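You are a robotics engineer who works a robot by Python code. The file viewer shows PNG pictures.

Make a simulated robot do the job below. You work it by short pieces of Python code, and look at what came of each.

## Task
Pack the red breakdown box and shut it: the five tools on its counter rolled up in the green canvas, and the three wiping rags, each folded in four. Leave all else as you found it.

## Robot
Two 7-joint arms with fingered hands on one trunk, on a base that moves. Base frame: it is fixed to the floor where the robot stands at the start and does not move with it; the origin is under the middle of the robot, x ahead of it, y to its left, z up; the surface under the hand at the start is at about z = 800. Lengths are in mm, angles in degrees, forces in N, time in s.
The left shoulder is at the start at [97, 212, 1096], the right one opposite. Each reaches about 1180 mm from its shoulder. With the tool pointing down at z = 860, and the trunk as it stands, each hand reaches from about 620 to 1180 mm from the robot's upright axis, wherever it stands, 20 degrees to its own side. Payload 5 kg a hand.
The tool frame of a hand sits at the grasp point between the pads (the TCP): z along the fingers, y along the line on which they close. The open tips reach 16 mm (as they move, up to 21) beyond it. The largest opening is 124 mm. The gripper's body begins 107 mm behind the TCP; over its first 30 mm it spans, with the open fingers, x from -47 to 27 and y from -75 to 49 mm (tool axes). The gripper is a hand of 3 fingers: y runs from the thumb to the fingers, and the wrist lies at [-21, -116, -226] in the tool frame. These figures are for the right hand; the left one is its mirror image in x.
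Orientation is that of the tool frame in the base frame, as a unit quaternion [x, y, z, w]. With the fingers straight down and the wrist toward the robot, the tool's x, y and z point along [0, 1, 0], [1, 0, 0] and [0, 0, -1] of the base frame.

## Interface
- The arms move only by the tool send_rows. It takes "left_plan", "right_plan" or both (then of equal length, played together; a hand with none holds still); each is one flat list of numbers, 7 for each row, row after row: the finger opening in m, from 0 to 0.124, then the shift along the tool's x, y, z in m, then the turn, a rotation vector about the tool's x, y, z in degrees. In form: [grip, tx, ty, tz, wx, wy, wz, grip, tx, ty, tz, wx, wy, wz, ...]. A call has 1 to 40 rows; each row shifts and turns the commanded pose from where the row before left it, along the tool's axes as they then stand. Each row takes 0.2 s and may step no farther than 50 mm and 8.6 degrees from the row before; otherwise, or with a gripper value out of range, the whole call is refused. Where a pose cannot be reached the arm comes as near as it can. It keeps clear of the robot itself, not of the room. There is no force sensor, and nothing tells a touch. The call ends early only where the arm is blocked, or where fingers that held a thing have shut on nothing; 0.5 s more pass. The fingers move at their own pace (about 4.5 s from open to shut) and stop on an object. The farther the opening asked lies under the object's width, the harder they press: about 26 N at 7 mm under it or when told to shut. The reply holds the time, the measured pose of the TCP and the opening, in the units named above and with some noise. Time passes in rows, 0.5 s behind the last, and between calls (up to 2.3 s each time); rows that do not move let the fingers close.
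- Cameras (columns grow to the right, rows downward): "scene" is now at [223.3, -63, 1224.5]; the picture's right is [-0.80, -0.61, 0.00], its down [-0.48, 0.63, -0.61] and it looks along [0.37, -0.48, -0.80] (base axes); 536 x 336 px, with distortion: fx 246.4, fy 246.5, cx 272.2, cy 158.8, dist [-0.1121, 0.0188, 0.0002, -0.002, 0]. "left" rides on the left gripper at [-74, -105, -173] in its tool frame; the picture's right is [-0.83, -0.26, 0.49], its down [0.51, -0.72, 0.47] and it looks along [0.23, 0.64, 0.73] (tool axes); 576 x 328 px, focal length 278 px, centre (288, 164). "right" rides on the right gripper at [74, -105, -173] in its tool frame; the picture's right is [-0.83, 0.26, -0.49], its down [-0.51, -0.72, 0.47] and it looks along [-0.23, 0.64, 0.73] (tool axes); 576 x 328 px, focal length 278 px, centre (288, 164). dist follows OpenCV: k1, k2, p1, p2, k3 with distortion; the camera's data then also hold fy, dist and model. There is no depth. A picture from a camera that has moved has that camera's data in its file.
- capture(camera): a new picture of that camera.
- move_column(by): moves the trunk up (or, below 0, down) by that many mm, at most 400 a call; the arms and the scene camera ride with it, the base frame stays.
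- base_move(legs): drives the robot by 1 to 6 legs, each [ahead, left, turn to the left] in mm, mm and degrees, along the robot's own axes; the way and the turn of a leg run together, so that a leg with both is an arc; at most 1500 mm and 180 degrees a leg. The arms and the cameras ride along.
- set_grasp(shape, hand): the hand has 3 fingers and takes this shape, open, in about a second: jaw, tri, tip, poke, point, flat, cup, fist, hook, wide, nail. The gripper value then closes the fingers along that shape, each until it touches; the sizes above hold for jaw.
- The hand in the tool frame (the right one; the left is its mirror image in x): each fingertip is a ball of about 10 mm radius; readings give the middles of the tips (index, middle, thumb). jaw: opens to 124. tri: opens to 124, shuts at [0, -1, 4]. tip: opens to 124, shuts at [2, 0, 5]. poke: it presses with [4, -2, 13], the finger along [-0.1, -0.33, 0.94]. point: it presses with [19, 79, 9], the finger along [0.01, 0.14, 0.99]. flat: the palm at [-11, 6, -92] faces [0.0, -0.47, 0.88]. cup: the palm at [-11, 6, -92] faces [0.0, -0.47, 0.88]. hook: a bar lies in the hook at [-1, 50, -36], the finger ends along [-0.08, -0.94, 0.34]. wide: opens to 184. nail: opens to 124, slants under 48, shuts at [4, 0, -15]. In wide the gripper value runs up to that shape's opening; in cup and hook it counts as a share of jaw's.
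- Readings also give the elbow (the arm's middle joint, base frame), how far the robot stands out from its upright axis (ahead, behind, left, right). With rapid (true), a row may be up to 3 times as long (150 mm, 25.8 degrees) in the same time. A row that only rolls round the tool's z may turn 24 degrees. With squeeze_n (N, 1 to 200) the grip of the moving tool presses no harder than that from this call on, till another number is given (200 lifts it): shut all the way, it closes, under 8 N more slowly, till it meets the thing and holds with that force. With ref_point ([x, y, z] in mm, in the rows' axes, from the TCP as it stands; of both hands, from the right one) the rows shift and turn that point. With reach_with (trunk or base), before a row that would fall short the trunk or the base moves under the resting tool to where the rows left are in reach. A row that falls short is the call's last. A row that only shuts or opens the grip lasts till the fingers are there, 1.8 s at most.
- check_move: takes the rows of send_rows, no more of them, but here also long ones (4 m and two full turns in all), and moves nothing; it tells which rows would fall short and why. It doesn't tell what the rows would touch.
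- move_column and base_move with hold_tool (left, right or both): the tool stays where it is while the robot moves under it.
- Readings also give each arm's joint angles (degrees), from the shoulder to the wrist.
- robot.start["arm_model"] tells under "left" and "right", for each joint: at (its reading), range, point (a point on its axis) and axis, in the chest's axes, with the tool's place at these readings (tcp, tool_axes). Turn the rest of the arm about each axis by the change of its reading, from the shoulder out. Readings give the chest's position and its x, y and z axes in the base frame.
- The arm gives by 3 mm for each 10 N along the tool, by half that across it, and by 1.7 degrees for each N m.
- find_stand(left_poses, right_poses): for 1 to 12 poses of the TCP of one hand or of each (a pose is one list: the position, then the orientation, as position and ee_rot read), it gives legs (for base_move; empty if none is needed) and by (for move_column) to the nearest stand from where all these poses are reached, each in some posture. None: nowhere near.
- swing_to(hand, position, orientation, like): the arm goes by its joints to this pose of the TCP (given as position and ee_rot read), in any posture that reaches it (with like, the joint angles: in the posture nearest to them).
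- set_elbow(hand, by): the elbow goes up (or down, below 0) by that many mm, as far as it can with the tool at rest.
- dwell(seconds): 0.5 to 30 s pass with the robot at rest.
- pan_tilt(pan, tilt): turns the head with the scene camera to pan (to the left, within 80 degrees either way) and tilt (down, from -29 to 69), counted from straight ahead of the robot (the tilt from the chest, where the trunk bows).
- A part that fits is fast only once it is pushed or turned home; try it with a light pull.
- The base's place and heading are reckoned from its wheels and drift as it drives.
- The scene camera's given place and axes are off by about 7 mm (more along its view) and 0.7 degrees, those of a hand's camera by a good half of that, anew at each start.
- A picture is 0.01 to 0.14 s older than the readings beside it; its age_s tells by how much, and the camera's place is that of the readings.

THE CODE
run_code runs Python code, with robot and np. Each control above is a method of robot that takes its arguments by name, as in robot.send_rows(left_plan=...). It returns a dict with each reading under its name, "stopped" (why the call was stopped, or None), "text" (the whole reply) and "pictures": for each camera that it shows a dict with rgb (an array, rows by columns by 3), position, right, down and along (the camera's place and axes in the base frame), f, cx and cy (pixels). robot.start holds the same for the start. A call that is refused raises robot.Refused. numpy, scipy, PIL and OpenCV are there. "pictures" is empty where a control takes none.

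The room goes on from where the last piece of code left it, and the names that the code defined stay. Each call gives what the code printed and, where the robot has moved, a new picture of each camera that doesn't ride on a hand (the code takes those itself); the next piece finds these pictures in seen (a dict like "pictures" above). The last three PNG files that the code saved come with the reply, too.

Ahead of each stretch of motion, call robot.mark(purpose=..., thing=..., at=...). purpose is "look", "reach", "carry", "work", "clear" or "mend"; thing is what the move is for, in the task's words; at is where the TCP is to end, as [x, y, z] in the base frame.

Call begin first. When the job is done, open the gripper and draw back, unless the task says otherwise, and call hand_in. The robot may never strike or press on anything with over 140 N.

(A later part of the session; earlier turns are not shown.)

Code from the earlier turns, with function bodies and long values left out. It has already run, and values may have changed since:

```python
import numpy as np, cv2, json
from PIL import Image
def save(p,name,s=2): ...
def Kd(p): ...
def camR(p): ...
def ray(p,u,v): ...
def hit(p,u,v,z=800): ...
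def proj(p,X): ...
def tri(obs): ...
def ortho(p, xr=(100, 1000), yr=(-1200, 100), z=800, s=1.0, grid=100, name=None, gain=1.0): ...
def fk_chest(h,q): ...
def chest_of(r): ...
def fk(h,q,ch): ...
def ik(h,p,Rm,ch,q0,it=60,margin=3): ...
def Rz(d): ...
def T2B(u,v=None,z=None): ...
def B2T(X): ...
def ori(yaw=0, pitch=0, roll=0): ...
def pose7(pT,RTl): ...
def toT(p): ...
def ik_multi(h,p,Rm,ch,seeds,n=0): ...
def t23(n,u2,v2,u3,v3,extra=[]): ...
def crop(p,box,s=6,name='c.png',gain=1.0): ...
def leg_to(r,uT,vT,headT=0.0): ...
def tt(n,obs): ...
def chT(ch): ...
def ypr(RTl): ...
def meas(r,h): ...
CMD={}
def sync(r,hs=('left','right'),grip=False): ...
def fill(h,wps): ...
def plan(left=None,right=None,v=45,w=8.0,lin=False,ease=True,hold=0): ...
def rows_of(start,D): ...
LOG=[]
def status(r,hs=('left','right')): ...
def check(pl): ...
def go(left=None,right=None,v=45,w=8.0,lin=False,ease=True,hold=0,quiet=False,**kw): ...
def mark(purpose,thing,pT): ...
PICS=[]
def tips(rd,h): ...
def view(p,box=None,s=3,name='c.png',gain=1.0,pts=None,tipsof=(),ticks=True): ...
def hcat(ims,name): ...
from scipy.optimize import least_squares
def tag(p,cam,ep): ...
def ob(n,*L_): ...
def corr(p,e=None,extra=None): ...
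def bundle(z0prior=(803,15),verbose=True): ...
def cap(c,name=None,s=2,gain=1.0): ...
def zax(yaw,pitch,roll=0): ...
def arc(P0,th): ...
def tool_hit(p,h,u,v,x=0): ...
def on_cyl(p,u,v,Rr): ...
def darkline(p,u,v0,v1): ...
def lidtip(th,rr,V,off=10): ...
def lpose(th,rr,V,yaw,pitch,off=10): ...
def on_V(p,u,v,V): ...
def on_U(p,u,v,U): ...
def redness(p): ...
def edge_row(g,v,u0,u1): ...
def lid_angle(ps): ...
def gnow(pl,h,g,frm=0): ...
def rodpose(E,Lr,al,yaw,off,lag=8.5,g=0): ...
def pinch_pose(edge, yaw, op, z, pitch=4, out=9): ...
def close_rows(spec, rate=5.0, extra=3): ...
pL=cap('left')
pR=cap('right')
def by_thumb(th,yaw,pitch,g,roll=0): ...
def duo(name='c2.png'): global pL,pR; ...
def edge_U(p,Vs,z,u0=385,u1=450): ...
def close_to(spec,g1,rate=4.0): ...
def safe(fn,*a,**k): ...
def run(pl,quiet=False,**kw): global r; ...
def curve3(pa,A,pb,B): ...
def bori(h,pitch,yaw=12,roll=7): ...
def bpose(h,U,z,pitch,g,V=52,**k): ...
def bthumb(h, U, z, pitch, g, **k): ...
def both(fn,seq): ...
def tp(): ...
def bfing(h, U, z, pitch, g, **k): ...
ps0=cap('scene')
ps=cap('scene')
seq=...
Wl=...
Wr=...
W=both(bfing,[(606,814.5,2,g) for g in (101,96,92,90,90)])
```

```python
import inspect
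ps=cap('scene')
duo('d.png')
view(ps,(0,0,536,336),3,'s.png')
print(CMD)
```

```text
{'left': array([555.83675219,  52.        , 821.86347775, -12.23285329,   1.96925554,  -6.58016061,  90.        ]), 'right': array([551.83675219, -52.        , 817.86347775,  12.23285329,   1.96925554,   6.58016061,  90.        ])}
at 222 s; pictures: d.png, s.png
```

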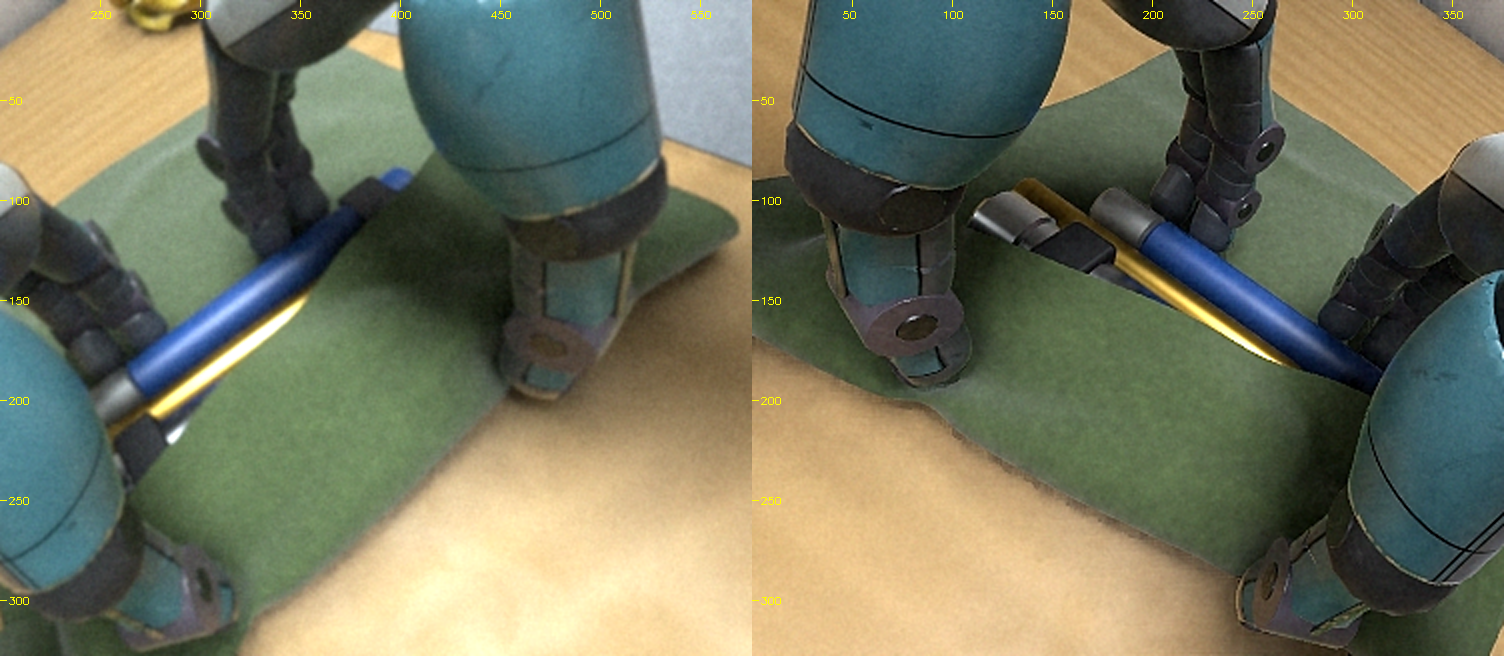

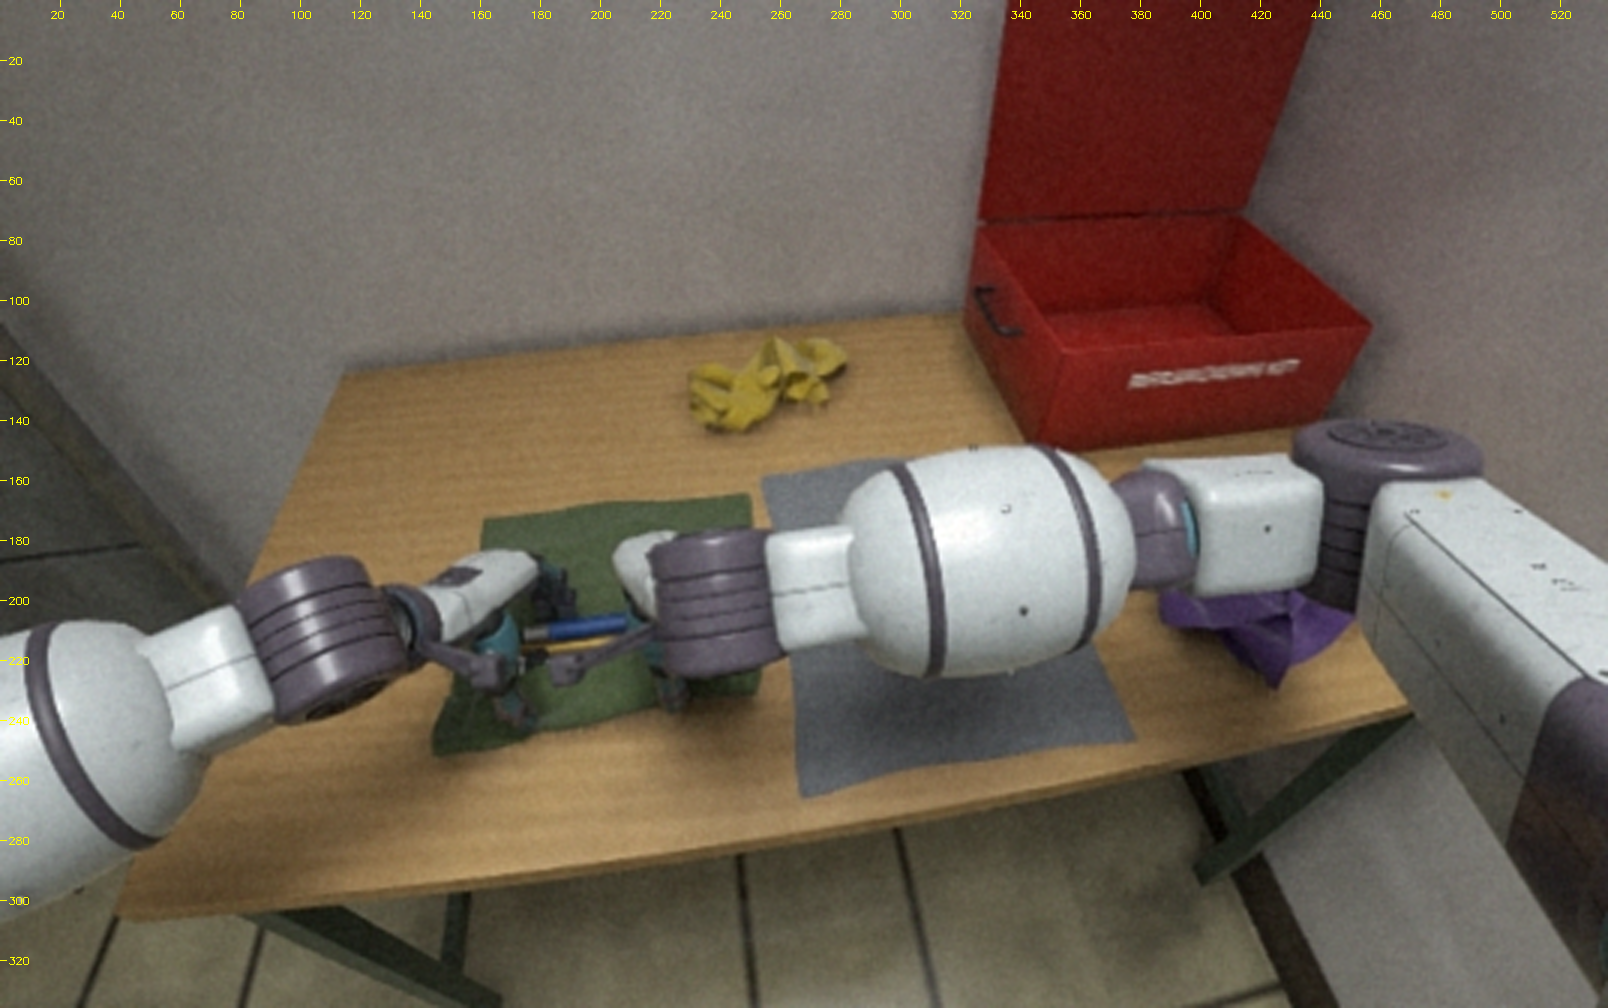

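```python
pS=PICS['scene'] if 'scene' in PICS else ps
print([k for k in PICS])
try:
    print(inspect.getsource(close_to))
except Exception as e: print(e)
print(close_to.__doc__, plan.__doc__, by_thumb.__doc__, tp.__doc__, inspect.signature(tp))
print(tp())
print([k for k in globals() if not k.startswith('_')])
ortho(ps,(380,820),(-220,240),z=802,s=2,grid=50,name='o.png',gain=1.3)
```

```text
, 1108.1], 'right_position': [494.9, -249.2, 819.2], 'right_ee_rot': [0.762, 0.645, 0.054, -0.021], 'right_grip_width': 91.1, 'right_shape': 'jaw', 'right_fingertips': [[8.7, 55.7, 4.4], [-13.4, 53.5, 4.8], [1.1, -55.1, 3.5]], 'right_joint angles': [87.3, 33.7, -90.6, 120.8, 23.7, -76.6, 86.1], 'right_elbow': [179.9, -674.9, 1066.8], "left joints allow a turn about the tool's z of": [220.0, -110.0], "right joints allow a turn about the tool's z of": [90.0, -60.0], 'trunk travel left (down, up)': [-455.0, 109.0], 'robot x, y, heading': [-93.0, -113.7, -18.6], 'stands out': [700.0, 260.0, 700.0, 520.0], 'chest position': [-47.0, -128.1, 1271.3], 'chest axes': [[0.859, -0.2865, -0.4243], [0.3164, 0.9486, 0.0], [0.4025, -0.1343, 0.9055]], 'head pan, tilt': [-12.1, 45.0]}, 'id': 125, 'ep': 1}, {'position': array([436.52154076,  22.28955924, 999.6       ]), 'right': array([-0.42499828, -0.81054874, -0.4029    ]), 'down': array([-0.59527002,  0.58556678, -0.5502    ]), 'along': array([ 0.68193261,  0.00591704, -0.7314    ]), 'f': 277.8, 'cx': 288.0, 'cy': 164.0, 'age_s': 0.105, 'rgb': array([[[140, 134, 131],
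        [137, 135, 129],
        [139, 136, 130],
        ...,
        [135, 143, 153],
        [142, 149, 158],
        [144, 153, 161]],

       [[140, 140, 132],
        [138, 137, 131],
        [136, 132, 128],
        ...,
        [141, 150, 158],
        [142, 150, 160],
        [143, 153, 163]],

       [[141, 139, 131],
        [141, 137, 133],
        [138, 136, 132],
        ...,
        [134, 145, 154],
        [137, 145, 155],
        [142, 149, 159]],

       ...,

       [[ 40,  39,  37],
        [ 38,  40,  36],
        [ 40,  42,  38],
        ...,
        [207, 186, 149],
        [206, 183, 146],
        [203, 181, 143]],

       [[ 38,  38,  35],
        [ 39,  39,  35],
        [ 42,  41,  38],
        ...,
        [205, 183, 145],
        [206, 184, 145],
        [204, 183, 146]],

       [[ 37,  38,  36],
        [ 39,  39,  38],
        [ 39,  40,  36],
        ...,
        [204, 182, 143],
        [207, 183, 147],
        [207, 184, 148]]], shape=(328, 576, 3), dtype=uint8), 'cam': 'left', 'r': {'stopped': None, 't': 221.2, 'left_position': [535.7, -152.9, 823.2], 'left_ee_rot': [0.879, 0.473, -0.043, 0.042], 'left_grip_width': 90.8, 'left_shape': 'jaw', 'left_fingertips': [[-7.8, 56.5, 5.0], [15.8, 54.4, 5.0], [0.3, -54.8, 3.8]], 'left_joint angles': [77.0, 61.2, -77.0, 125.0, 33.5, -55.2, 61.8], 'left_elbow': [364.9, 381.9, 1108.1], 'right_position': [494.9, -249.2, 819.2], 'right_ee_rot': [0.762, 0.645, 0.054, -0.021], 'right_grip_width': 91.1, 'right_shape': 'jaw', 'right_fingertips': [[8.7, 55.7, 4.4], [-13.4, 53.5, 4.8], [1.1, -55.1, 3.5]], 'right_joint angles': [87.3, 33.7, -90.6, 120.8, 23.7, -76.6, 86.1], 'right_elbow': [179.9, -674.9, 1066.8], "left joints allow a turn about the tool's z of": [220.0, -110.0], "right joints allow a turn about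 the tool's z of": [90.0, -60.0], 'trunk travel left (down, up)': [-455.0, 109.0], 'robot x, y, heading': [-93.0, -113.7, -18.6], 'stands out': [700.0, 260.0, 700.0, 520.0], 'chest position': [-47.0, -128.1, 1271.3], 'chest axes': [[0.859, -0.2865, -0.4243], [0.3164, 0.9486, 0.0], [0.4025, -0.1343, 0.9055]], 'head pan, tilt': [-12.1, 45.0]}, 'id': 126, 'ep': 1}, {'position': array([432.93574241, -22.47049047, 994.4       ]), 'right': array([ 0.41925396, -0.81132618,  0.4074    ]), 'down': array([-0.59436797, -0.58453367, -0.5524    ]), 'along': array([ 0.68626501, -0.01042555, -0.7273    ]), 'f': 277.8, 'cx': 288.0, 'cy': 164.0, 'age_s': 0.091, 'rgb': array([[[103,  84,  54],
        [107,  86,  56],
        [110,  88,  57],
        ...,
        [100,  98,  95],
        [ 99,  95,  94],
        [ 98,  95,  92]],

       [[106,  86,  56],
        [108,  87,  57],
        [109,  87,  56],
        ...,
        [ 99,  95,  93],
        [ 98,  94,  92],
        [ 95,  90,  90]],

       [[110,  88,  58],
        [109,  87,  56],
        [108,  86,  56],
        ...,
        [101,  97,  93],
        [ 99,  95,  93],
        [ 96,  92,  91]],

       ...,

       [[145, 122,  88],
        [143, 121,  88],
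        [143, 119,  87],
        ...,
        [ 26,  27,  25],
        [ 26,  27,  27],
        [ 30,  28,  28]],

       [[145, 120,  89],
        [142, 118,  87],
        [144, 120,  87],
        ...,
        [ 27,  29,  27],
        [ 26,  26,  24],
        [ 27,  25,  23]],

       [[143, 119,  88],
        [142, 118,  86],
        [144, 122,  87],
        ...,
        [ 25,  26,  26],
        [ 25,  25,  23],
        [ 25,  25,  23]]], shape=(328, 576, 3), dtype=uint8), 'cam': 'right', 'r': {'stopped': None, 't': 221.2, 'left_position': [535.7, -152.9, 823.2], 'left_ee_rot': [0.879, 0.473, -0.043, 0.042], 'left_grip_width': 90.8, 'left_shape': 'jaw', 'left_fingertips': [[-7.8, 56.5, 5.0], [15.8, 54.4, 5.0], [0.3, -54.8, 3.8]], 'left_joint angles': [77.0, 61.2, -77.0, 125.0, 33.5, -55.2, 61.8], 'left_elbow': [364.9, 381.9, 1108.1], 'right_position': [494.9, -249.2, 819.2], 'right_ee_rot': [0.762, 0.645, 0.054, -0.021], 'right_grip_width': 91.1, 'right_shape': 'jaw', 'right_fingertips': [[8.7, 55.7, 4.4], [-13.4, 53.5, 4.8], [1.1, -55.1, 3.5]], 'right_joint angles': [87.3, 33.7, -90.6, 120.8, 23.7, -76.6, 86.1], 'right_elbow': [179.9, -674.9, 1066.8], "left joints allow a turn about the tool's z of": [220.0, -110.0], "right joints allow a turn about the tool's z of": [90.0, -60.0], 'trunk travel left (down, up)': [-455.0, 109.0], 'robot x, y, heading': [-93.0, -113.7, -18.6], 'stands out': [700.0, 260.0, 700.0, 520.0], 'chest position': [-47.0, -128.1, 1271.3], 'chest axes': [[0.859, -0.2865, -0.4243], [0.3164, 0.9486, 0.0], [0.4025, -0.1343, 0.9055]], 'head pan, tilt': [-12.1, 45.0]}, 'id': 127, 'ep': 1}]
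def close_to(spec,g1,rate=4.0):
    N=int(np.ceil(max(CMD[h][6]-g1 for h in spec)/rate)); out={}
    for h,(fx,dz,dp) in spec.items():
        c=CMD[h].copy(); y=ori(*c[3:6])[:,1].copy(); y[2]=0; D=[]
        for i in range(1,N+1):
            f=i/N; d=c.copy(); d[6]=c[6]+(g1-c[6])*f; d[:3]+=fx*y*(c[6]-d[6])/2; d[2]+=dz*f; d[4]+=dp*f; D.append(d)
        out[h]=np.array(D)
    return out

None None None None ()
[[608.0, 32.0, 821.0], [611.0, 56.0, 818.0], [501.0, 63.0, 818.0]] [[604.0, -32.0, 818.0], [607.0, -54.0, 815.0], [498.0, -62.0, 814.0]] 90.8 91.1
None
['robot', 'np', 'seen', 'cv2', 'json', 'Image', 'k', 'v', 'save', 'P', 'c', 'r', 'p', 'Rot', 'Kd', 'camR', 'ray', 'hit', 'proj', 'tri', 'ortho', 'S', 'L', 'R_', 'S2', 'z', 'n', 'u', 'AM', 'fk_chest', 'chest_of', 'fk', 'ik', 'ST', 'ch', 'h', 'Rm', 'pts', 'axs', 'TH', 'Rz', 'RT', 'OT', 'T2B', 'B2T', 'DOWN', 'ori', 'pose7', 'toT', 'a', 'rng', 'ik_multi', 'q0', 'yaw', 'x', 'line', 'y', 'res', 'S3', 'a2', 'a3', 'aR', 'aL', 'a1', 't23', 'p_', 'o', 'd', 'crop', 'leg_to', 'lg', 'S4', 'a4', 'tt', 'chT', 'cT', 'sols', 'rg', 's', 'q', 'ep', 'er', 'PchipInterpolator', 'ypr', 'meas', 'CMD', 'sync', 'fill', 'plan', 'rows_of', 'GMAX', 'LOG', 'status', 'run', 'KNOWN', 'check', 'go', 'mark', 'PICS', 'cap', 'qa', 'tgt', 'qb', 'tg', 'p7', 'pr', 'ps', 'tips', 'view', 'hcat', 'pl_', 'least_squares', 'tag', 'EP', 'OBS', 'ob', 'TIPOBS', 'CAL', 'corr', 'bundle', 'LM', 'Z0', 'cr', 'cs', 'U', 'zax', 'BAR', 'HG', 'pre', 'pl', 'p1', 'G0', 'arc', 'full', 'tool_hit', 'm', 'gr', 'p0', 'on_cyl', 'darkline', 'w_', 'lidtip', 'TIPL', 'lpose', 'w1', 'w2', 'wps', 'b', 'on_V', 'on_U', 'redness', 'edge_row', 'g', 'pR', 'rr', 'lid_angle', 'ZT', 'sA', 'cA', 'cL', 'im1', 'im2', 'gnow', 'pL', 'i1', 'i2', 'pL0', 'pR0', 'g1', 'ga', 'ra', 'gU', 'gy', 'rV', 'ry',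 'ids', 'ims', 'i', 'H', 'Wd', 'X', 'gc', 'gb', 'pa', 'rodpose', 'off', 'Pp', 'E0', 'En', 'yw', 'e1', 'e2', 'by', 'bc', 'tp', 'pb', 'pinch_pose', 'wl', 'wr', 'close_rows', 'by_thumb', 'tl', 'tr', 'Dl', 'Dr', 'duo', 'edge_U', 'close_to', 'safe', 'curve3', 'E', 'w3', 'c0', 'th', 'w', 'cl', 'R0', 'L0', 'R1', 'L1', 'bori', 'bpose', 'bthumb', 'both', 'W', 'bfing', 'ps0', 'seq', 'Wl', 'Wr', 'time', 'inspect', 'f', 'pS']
at 222 s; pictures: o.png
```

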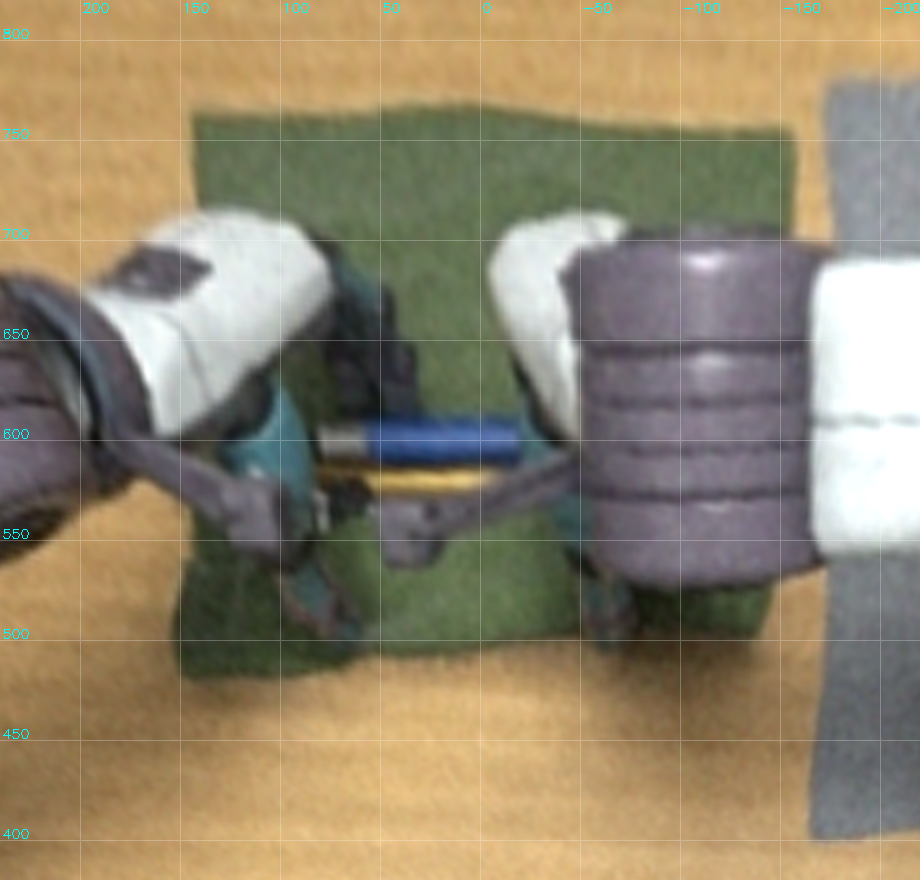

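```python
T=[]
for l in LOG:
    for h in ('left','right'):
        if h+'_fingertips' in l and l.get(h+'_shape')=='jaw':
            f=np.array(l[h+'_fingertips']).copy()
            if h=='left': f[:,0]*=-1
            T.append(np.r_[l[h+'_grip_width'],f.ravel()])
T=np.array(T)
for g0 in range(-4,128,8):
    m=(T[:,0]>=g0)&(T[:,0]<g0+8)
    if m.sum(): print(m.sum(),np.median(T[m],0).round(1).tolist())
print(set(l.get('left_shape') for l in LOG),set(l.get('right_shape') for l in LOG))
for pt in (-5,-10,-15,-20):
    check(plan(left=[[580,52,830,-12,pt,-6.6,90]]))
```

```text
19 [1.0, 9.8, 8.4, 4.1, -14.6, 8.1, 3.3, -0.2, -5.6, 1.0]
21 [9.2, 8.4, 11.6, 3.9, -15.4, 10.1, 2.1, 0.3, -7.4, 1.9]
13 [16.5, 7.9, 17.3, 5.2, -14.9, 17.2, 5.0, -0.1, -18.6, 3.7]
15 [22.1, 8.4, 19.8, 4.7, -15.4, 21.1, 4.4, 0.6, -22.4, 3.1]
22 [33.2, 8.2, 25.8, 4.8, -16.0, 25.5, 5.0, 0.3, -27.3, 3.1]
36 [43.2, 9.0, 31.3, 5.1, -15.7, 31.4, 5.3, -0.4, -32.2, 4.1]
4 [49.2, 9.0, 34.0, 4.5, -15.2, 34.2, 5.0, -0.0, -35.2, 3.2]
1 [67.7, 8.5, 42.4, 4.2, -15.1, 43.7, 5.0, 0.0, -44.7, 3.8]
1 [68.3, 8.7, 47.4, 5.0, -16.1, 44.7, 4.9, 0.3, -42.0, 4.4]
1 [78.5, 7.8, 48.6, 4.7, -15.1, 49.1, 5.3, -0.4, -50.9, 2.8]
3 [90.8, 8.7, 56.5, 4.9, -14.7, 53.5, 4.9, 1.0, -54.8, 3.8]
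2 [95.9, 7.8, 60.4, 6.6, -15.8, 56.2, 5.0, 0.6, -50.2, 4.4]
2 [105.2, 8.5, 62.4, 5.1, -15.8, 62.9, 5.0, 0.3, -64.0, 3.1]
4 [112.5, 8.4, 65.6, 5.1, -15.2, 65.8, 5.0, -0.8, -66.8, 3.6]
12 [123.6, 8.8, 71.2, 3.7, -15.8, 72.2, 5.2, 0.2, -71.9, 2.5]
{'jaw', 'nail'} {'jaw'}
check(1 rows): every row is in reach
left fingertips at the last pose, as now bent (base frame): [[599.0, -200.0, 823.0], [613.0, -179.0, 819.0], [512.0, -130.0, 833.0]]
check(2 rows): every row is in reach
left fingertips at the last pose, as now bent (base frame): [[598.0, -200.0, 818.0], [612.0, -179.0, 814.0], [512.0, -130.0, 837.0]]
check(3 rows): every row is in reach
left fingertips at the last pose, as now bent (base frame): [[597.0, -199.0, 814.0], [610.0, -179.0, 810.0], [513.0, -130.0, 842.0]]
check(4 rows): every row is in reach
left fingertips at the last pose, as now bent (base frame): [[595.0, -199.0, 809.0], [608.0, -178.0, 806.0], [515.0, -130.0, 847.0]]
at 222 s; pictures: scene
```

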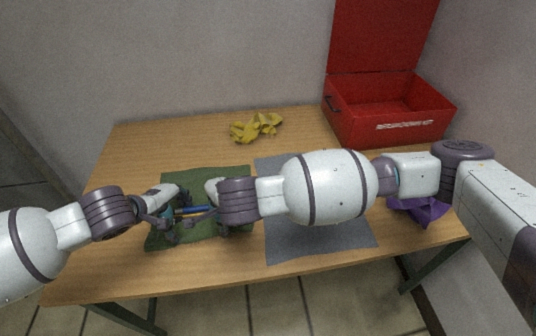

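```python
def by_two(h,T_,F_,roll=0):
    # pose from the thumb centre and the middle of the two finger tips
    T_=np.array(T_,float);F_=np.array(F_,float); d=F_-T_; s=1 if h=='right' else -1
    g=np.linalg.norm(d)-19
    def res(x):
        R=ori(x[0],x[1],roll); return R@np.array([-3.5*s,x[2]+19,1.2])-d
    x=least_squares(res,[np.degrees(np.arctan2(d[1],d[0])),0,g]).x
    return [*(T_-ori(x[0],x[1],roll)@np.array([0,-(x[2]/2+9.5),3.6])),x[0],x[1],roll,x[2]]
seq=[((505,63,820),(608,45,819)),((508,63,826),(608,47,820)),((514,63,831),(608,49,821)),((524,63,833),(608,51,822)),((536,63,832),(608,53,823))]
W=[by_two('left',t,f,-6.6) for t,f in seq]
print(np.round(W,1)); print(by_two('left',(501,63,818),(609.5,44,819.5),-6.6))
mark('work','green canvas',W[-1][:3])
safe(go,left=W,v=6,w=3,squeeze_n=12)
tp(); duo('d.png')
```

```text
[[556.2  52.8 823.9 -11.8   0.3  -6.6  85.5]
 [557.9  53.7 827.4 -10.7  -2.5  -6.6  82.4]
 [561.2  54.7 830.4  -9.9  -5.1  -6.6  76.5]
 [566.2  55.7 831.8  -9.6  -6.4  -6.6  66.5]
 [572.2  56.7 831.9  -9.9  -5.9  -6.6  54.2]]
[np.float64(554.8757053668893), np.float64(52.295341383050044), np.float64(823.1216359802976), np.float64(-11.855981136634906), np.float64(1.6210032361408986), -6.6, np.float64(91.09909173103986)]
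left at [570.9, 56.9, 833.3, -9.6, -5.8, -6.6, 64.4] err [-1.3, 0.2, 1.4, 0.2, 0.0, 0.0] q [83, 58, -78, 121, 46, -61, 58] elb [232.0, 477.0, 1118.0]
[[605.0, 41.0, 826.0], [614.0, 64.0, 822.0], [527.0, 65.0, 834.0]] [[605.0, -32.0, 818.0], [609.0, -55.0, 814.0], [497.0, -63.0, 813.0]] 64.4 92.7
at 224 s; pictures: scene, d.png
```

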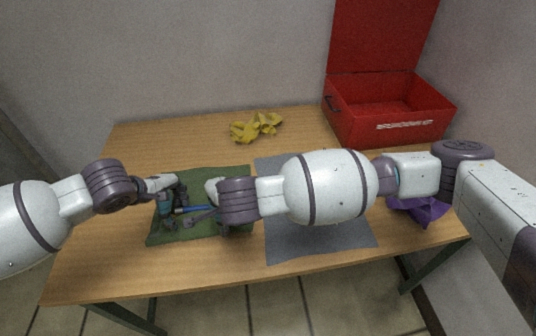

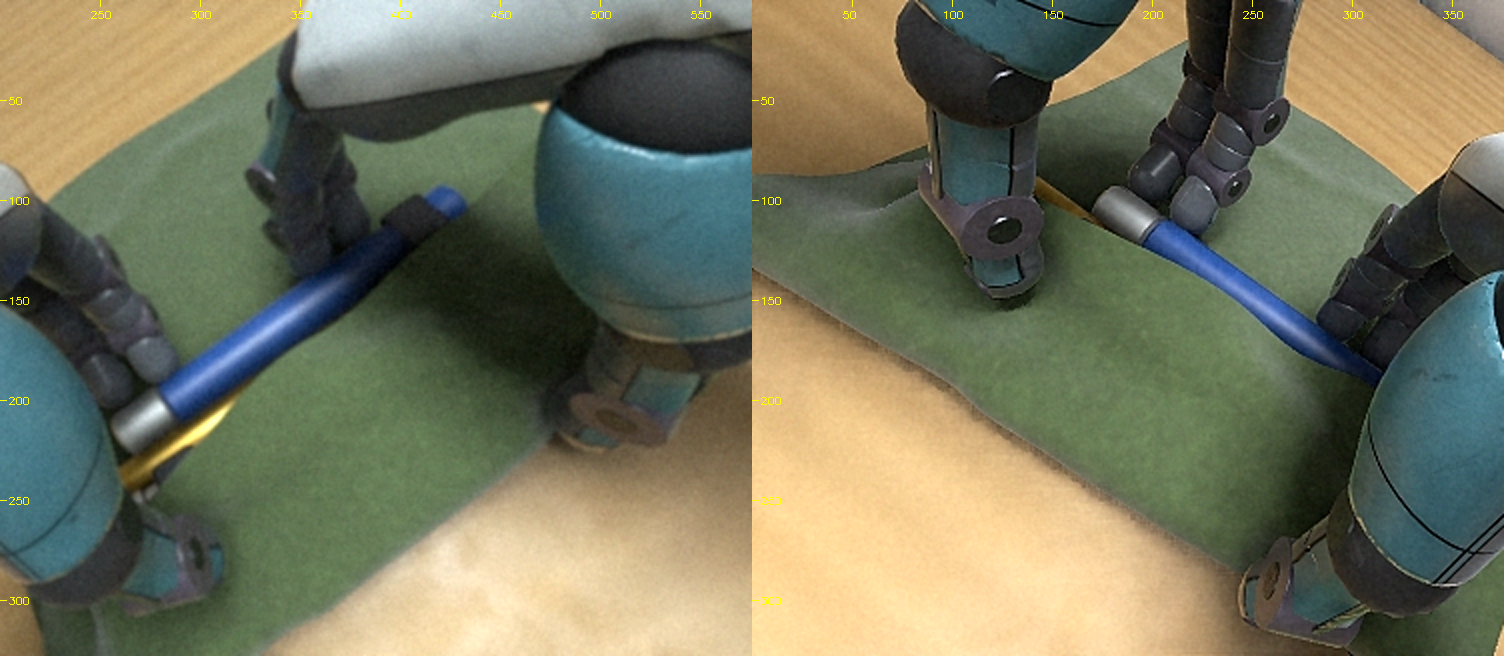

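```python
ps=cap('scene')
a=ortho(ps,(440,800),(-200,200),z=805,s=2,grid=50,name=None,gain=1.4)
b=ortho(pR,(440,800),(-200,200),z=815,s=2,grid=50,name=None,gain=1.6)
Image.fromarray(np.hstack([np.asarray(a),np.asarray(b)])).save('o.png')
view(pR,(0,0,576,328),2,'r.png',1.6)
print(ps['raw']['r']['left_grip_width'])
```

```text
64.4
at 224 s; pictures: o.png, r.png
```

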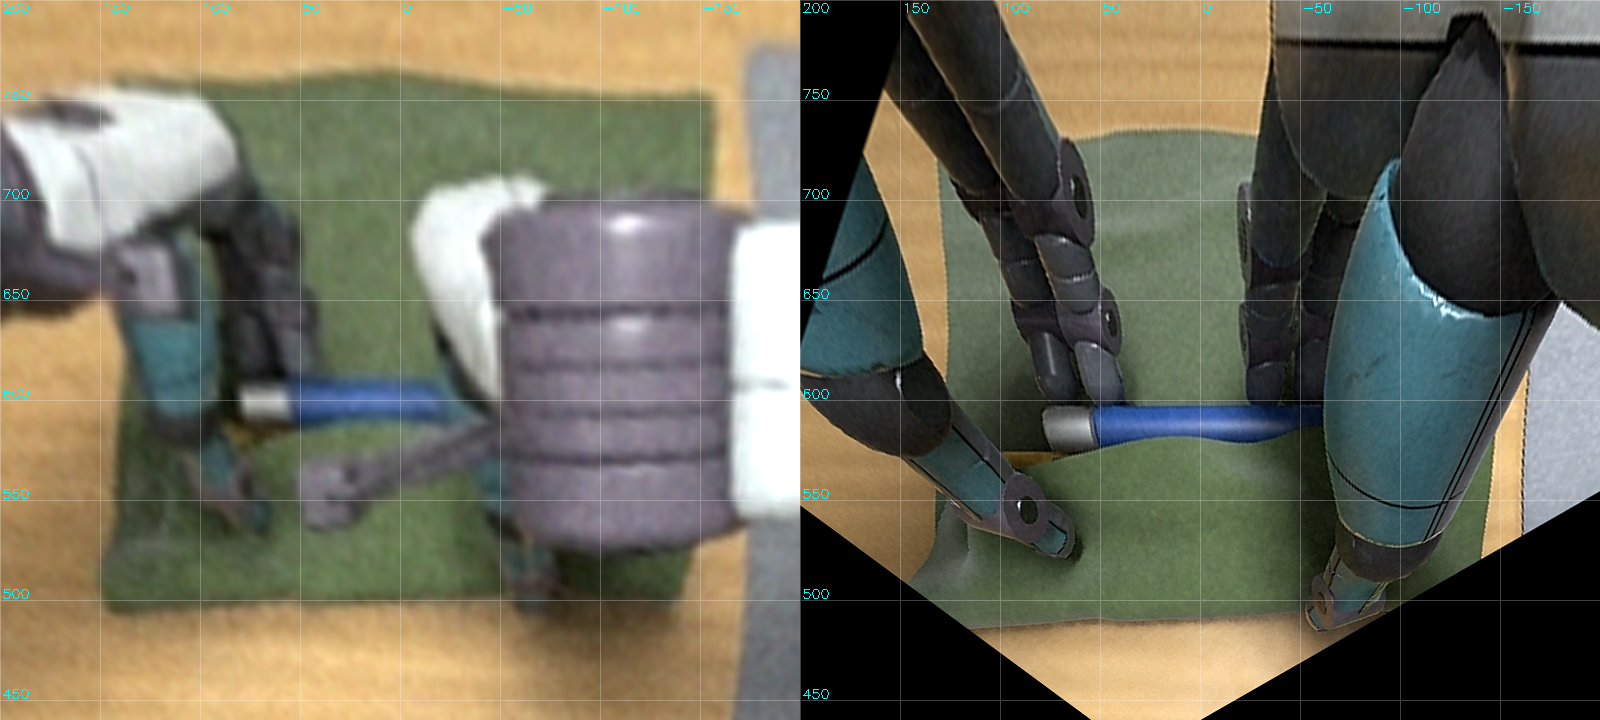

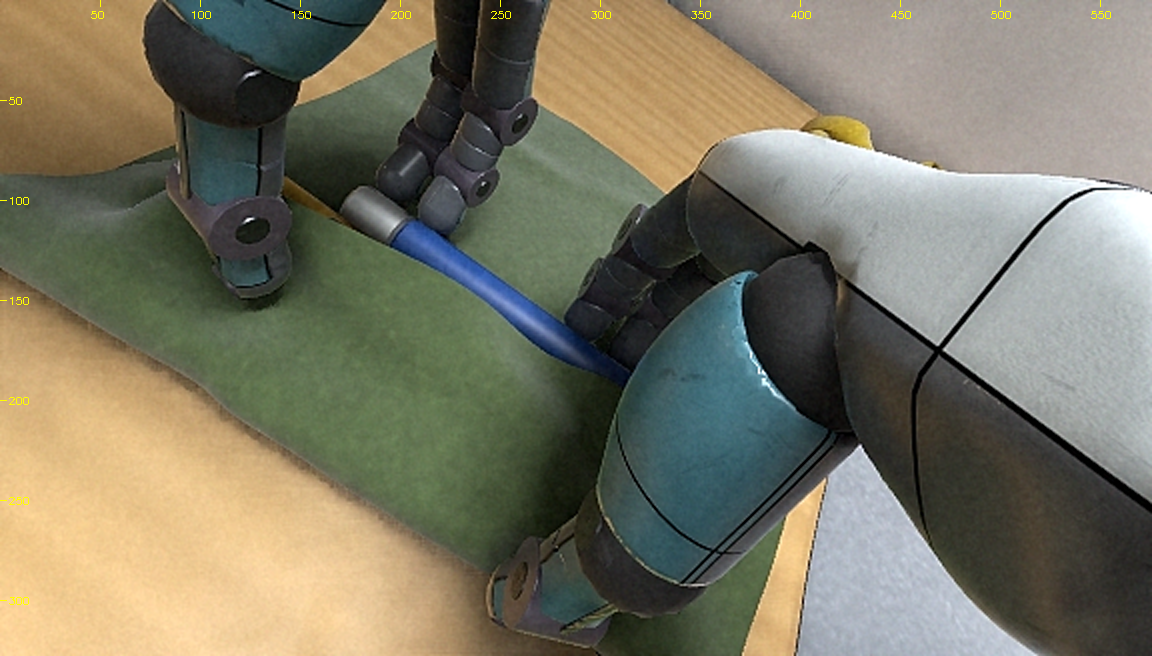

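```python
for l in LOG[-14:]:
    s=''
    for h in ('left','right'):
        if h+'_position' in l:
            t=tips(l,h); m=meas(l,h)
            s+=f" {h[0]}: th {t[2].round(0).tolist()} fi {t[:2].mean(0).round(0).tolist()} p {m[4]:.0f} g {m[6]:.0f} |"
    print(l['t'],s)
```

```text
187.4  l: th [538.0, 100.0, 884.0] fi [548.0, 92.0, 881.0] p -2 g 1 | r: th [533.0, -63.0, 885.0] fi [548.0, -62.0, 880.0] p -5 g 4 |
190.1  l: th [606.0, 100.0, 849.0] fi [616.0, 95.0, 843.0] p -14 g 1 | r: th [601.0, -64.0, 851.0] fi [614.0, -63.0, 843.0] p -20 g 4 |
194.0  l: th [623.0, 98.0, 848.0] fi [632.0, 92.0, 841.0] p -14 g 1 | r: th [621.0, -64.0, 851.0] fi [632.0, -55.0, 845.0] p -15 g 4 |
196.6  l: th [631.0, 128.0, 890.0] fi [680.0, 97.0, 883.0] p -5 g 39 | r: th [631.0, -101.0, 889.0] fi [681.0, -65.0, 884.0] p -5 g 40 |
199.1  l: th [610.0, 113.0, 818.0] fi [668.0, 83.0, 840.0] p 20 g 49 | r: th [549.0, -44.0, 830.0] fi [608.0, -30.0, 863.0] p 30 g 49 |
203.1  l: th [604.0, 147.0, 855.0] fi [666.0, 121.0, 873.0] p 15 g 49 | r: th [624.0, -160.0, 863.0] fi [689.0, -150.0, 885.0] p 21 g 50 |
206.9  l: th [523.0, 67.0, 852.0] fi [657.0, 41.0, 855.0] p 2 g 118 | r: th [518.0, -67.0, 846.0] fi [652.0, -41.0, 851.0] p 3 g 116 |
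208.1  l: th [521.0, 67.0, 816.0] fi [655.0, 41.0, 819.0] p 2 g 118 | r: th [518.0, -66.0, 810.0] fi [652.0, -41.0, 814.0] p 3 g 116 |
209.8  l: th [526.0, 63.0, 815.0] fi [632.0, 43.0, 818.0] p 3 g 95 | r: th [520.0, -60.0, 811.0] fi [628.0, -43.0, 815.0] p 3 g 96 |
213.1  l: th [476.0, 66.0, 818.0] fi [602.0, 42.0, 818.0] p 1 g 109 | r: th [473.0, -66.0, 815.0] fi [598.0, -43.0, 815.0] p 1 g 109 |
215.8  l: th [519.0, 61.0, 837.0] fi [604.0, 46.0, 819.0] p -12 g 68 | r: th [508.0, -61.0, 836.0] fi [610.0, -42.0, 813.0] p -12 g 86 |
219.6  l: th [485.0, 65.0, 817.0] fi [609.0, 43.0, 819.0] p 2 g 106 | r: th [481.0, -65.0, 813.0] fi [607.0, -42.0, 815.0] p 2 g 105 |
221.2  l: th [501.0, 63.0, 818.0] fi [610.0, 44.0, 820.0] p 2 g 91 | r: th [498.0, -62.0, 814.0] fi [606.0, -43.0, 816.0] p 2 g 91 |
223.4  l: th [527.0, 65.0, 834.0] fi [610.0, 53.0, 824.0] p -6 g 64 | r: th [497.0, -63.0, 813.0] fi [607.0, -44.0, 816.0] p 2 g 93 |
at 224 s; pictures: none, as the robot has not moved
```

```python
print([(p['id'],p['cam'][0],p['r']['t']) for p in PICS if p['r']['t']>95])
```

```text
[(40, 's', 102.4), (41, 'l', 102.4), (42, 'l', 105.2), (43, 'l', 106.6), (44, 's', 111.6), (45, 'l', 111.6), (46, 'r', 111.6), (47, 'l', 115.2), (48, 's', 124.1), (49, 'l', 124.1), (50, 'l', 125.5), (51, 'l', 127.9), (52, 'l', 129.5), (53, 'l', 132.5), (54, 's', 136.1), (55, 'l', 136.1), (56, 'l', 142.4), (57, 'r', 142.4), (58, 'l', 143.6), (59, 'r', 143.6), (60, 'l', 146.1), (61, 'r', 146.1), (62, 'l', 148.8), (63, 'r', 148.8), (64, 'l', 152.8), (65, 'r', 152.8), (66, 'l', 155.4), (67, 'r', 155.4), (68, 'l', 158.8), (69, 'r', 158.8), (70, 'l', 161.7), (71, 'r', 161.7), (72, 'l', 164.4), (73, 'r', 164.4), (74, 'l', 166.1), (75, 'r', 166.1), (76, 'l', 167.5), (77, 'r', 167.5), (78, 's', 167.5),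 (79, 'l', 169.3), (80, 'r', 169.3), (81, 's', 169.3), (82, 'l', 171.4), (83, 'r', 171.4), (84, 's', 171.4), (85, 'l', 174.0), (86, 'r', 174.0), (87, 's', 174.0), (88, 'l', 178.6), (89, 'r', 178.6), (90, 'l', 181.6), (91, 'r', 181.6), (92, 'l', 183.1), (93, 'r', 183.1), (94, 'l', 185.1), (95, 'r', 185.1), (96, 's', 185.1), (97, 'l', 187.4), (98, 'r', 187.4), (99, 's', 187.4), (100, 'l', 190.1), (101, 'r', 190.1), (102, 's', 190.1), (103, 'l', 194.0), (104, 'r', 194.0), (105, 'l', 196.6), (106, 'r', 196.6), (107, 's', 196.6), (108, 'l', 199.1), (109, 'r', 199.1), (110, 'l', 203.1), (111, 'r', 203.1), (112, 's', 203.1), (113, 'l', 206.9), (114, 'r', 206.9), (115, 'l', 209.8), (116, 'r', 209.8), (117, 's', 209.8), (118, 'l', 213.1), (119, 'r', 213.1), (120, 's', 213.1), (121, 'l', 215.8), (122, 'r', 215.8), (123, 'l', 221.2), (124, 'r', 221.2), (125, 's', 221.2), (126, 'l', 221.2), (127, 'r', 221.2), (128, 'l', 223.4), (129, 'r', 223.4), (130, 's', 223.4)]
at 224 s; pictures: none, as the robot has not moved
```

```python
a=np.vstack([view(corr(PICS[60]),(0,0,576,328),1.5,None,1.3),view(corr(PICS[61]),(0,0,576,328),1.5,None,1.6)])
b=np.vstack([view(corr(PICS[121]),(0,0,576,328),1.5,None,1.3),view(corr(PICS[122]),(0,0,576,328),1.5,None,1.6)])
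Image.fromarray(np.hstack([a,b])).save('h.png')
ortho(corr(PICS[54]),(380,800),(-200,200),z=810,s=2,grid=50,name='o.png',gain=1.4)
```

```text
at 224 s; pictures: h.png, o.png
```

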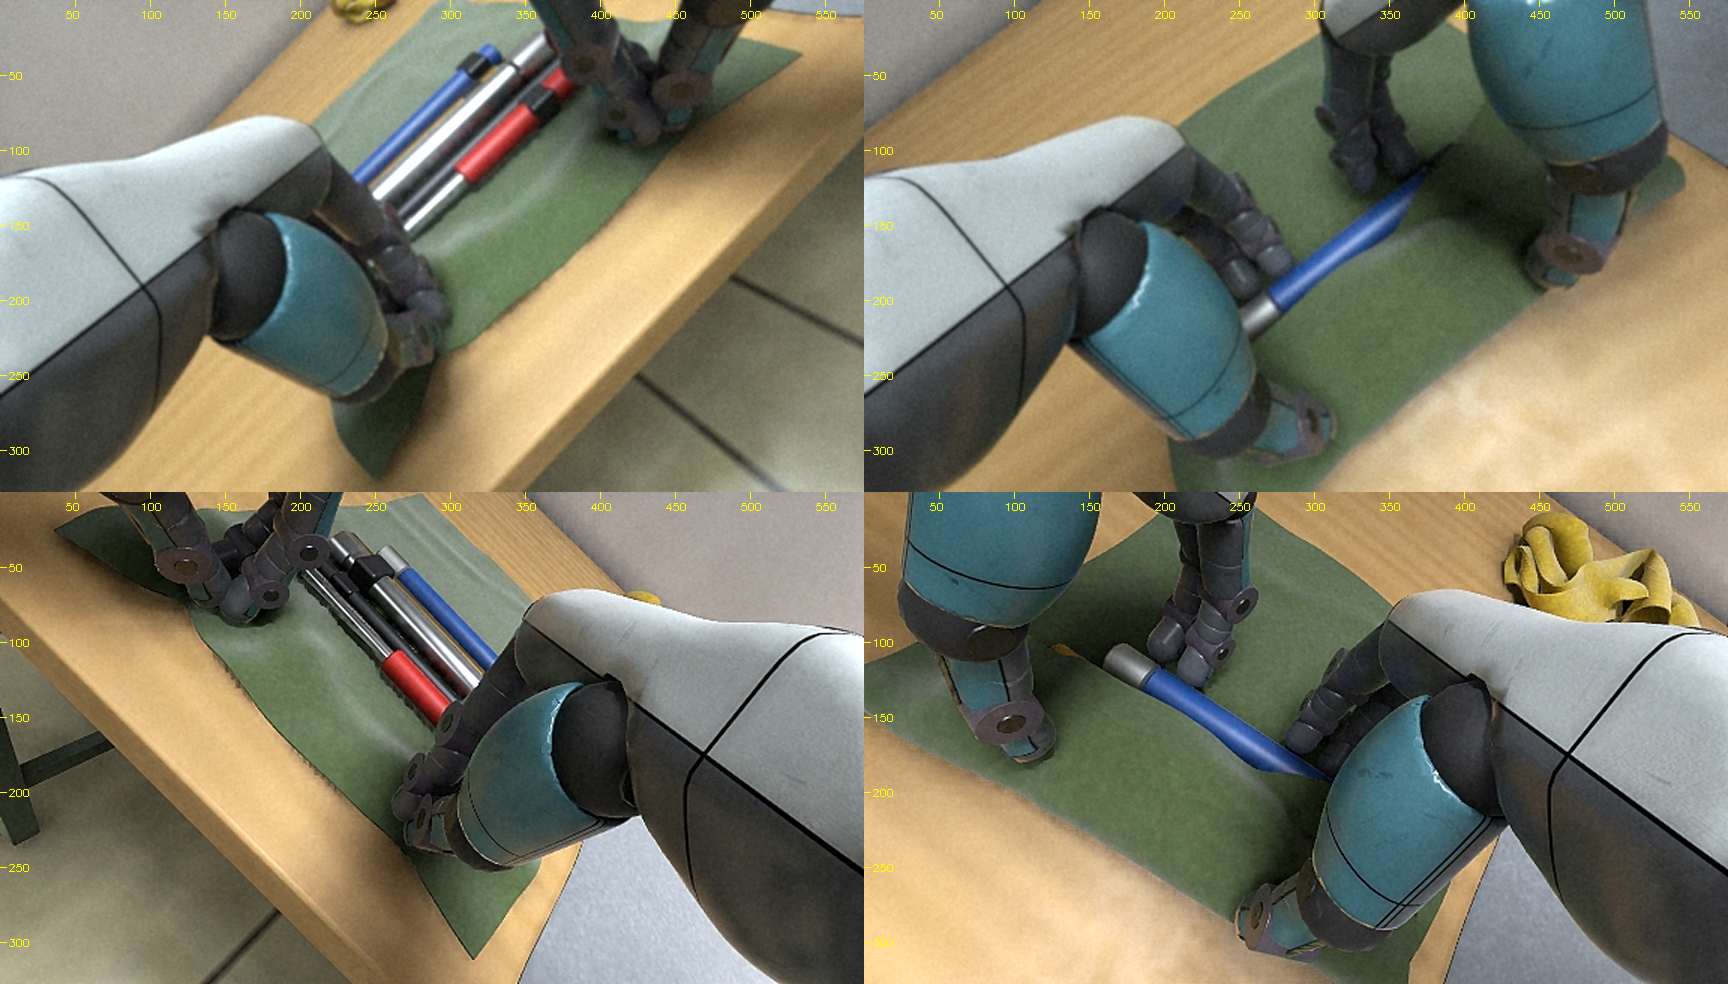

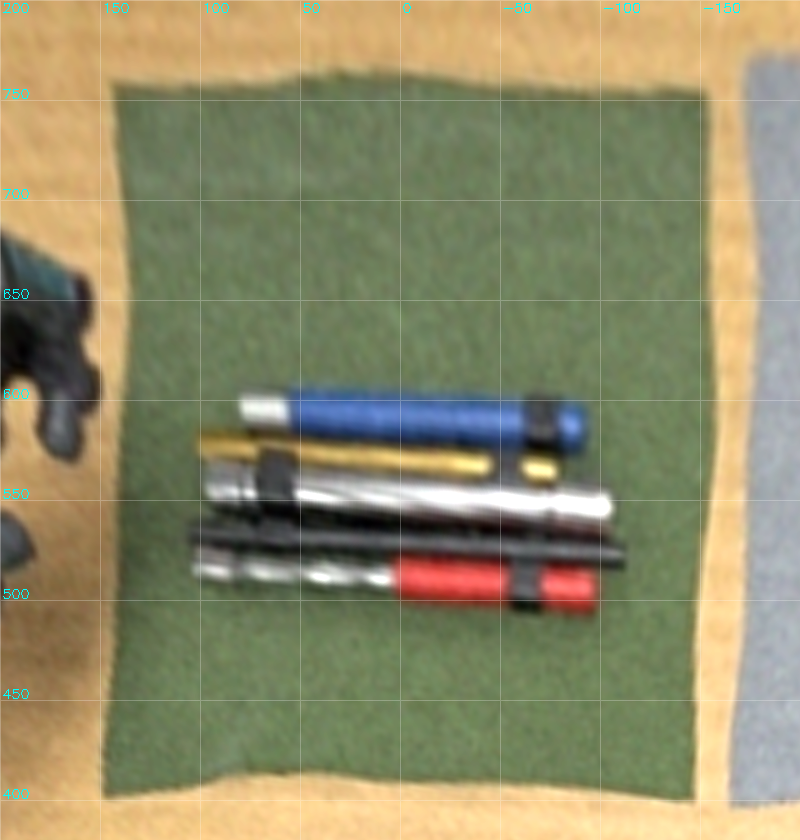

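```python
def sq(w,d): w=list(w); w[6]-=d; return w
Wr=[sq(by_two('right',t,f,6.6),d) for t,f,d in [((498,-63,813),(606,-44,816),6),((499,-63,822),(606,-44,816),6),((502,-63,832),(606,-44,816),6),((508,-62,840),(606,-44,817),6)]]
Wl=[by_two('left',t,f,-6.6) for t,f in [((528,65,843),(608,53,822)),((520,65,849),(608,53,821)),((510,66,852),(608,53,821)),((500,66,855),(608,53,821))]]
print(np.round(Wr,1),np.round(Wl,1))
pl=plan(left=Wl,right=Wr,v=6,w=2.5)
check(pl)
mark('work','five tools rolled up in the green canvas',Wr[-1][:3])
safe(run,pl,squeeze_n=18)
tp(); duo('d.png')
```

```text
[[551.6 -52.3 818.9  12.    2.4   6.6  84.6]
 [552.4 -52.2 823.4  11.6  -2.3   6.6  83.8]
 [554.3 -52.2 828.3  11.3  -7.8   6.6  81.9]
 [557.6 -51.6 832.8  10.9 -12.2   6.6  77.2]] [[568.8  57.6 836.8  -9.3 -13.6  -6.6  64.5]
 [565.   57.6 839.2  -7.9 -16.6  -6.6  74.1]
 [560.   58.1 840.7  -7.5 -16.6  -6.6  84.5]
 [555.   58.1 842.2  -6.6 -16.7  -6.6  94.9]]
check(10 rows): every row is in reach
left fingertips at the last pose, as now bent (base frame): [[563.0, -172.0, 829.0], [575.0, -150.0, 826.0], [502.0, -128.0, 851.0]]
right fingertips at the last pose, as now bent (base frame): [[555.0, -250.0, 818.0], [550.0, -273.0, 815.0], [446.0, -242.0, 841.0]]
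left at [554.8, 58.6, 843.1, -6.8, -16.4, -6.6, 96.4] err [-0.3, 0.5, 0.9, -0.1, 0.2, 0.0] q [86, 56, -78, 118, 58, -69, 55] elb [251.0, 468.0, 1125.0]
right at [558.1, -51.6, 834.1, 10.8, -11.8, 6.4, 76.6] err [0.4, -0.0, 1.3, -0.1, 0.4, -0.2] q [91, 32, -87, 115, 44, -77, 79] elb [432.0, -549.0, 1092.0]
[[608.0, 41.0, 823.0], [610.0, 65.0, 820.0], [499.0, 67.0, 856.0]] [[601.0, -32.0, 821.0], [606.0, -56.0, 818.0], [509.0, -62.0, 839.0]] 96.4 76.6
at 227 s; pictures: scene, d.png
```

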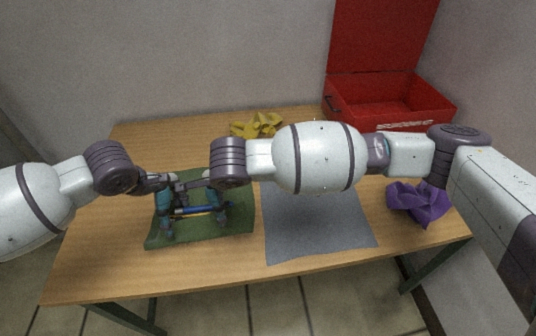

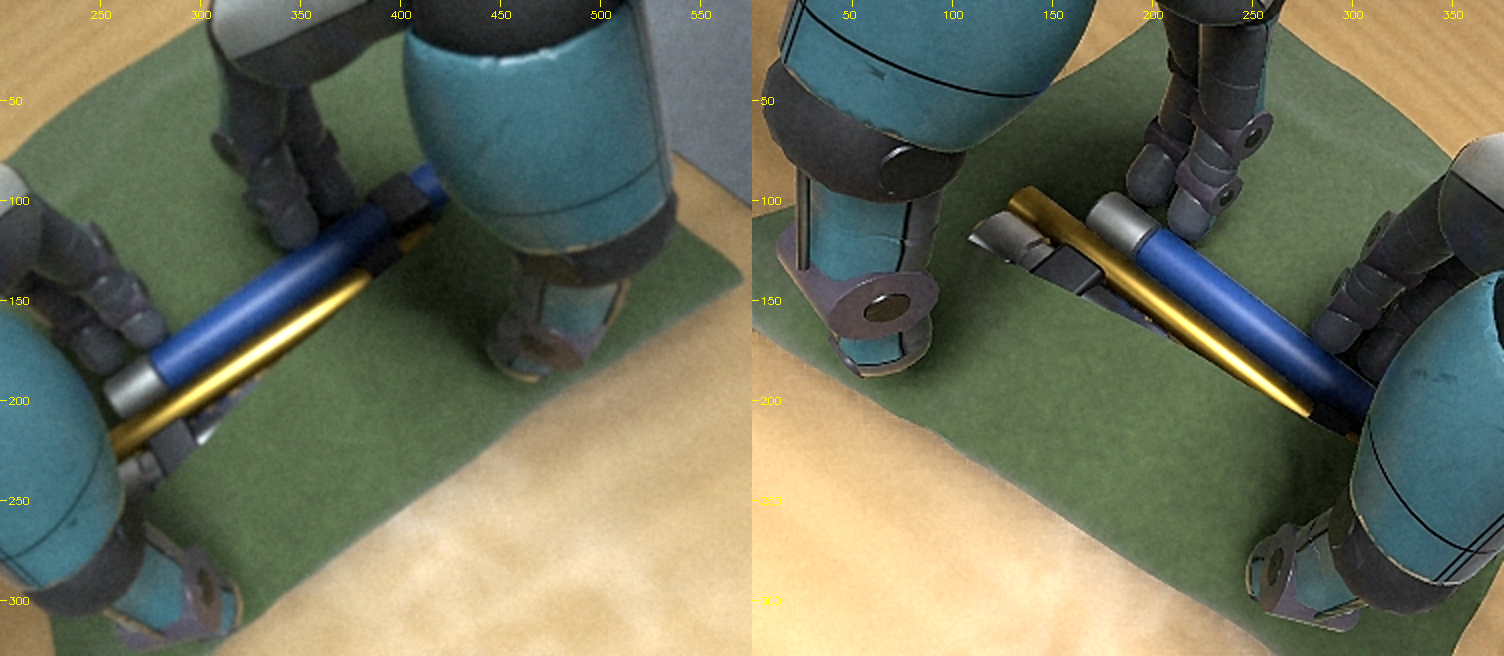

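```python
ps=cap('scene')
a=ortho(ps,(420,800),(-200,200),z=805,s=2,grid=50,name=None,gain=1.4)
b=ortho(pL,(420,800),(-200,200),z=815,s=2,grid=50,name=None,gain=1.4)
Image.fromarray(np.hstack([np.asarray(a),np.asarray(b)])).save('o.png')
a=np.vstack([view(pL,(0,0,576,328),2,None,1.3),view(pR,(0,0,576,328),2,None,1.6)]);Image.fromarray(a).save('h.png')
```

```text
at 227 s; pictures: o.png, h.png
```

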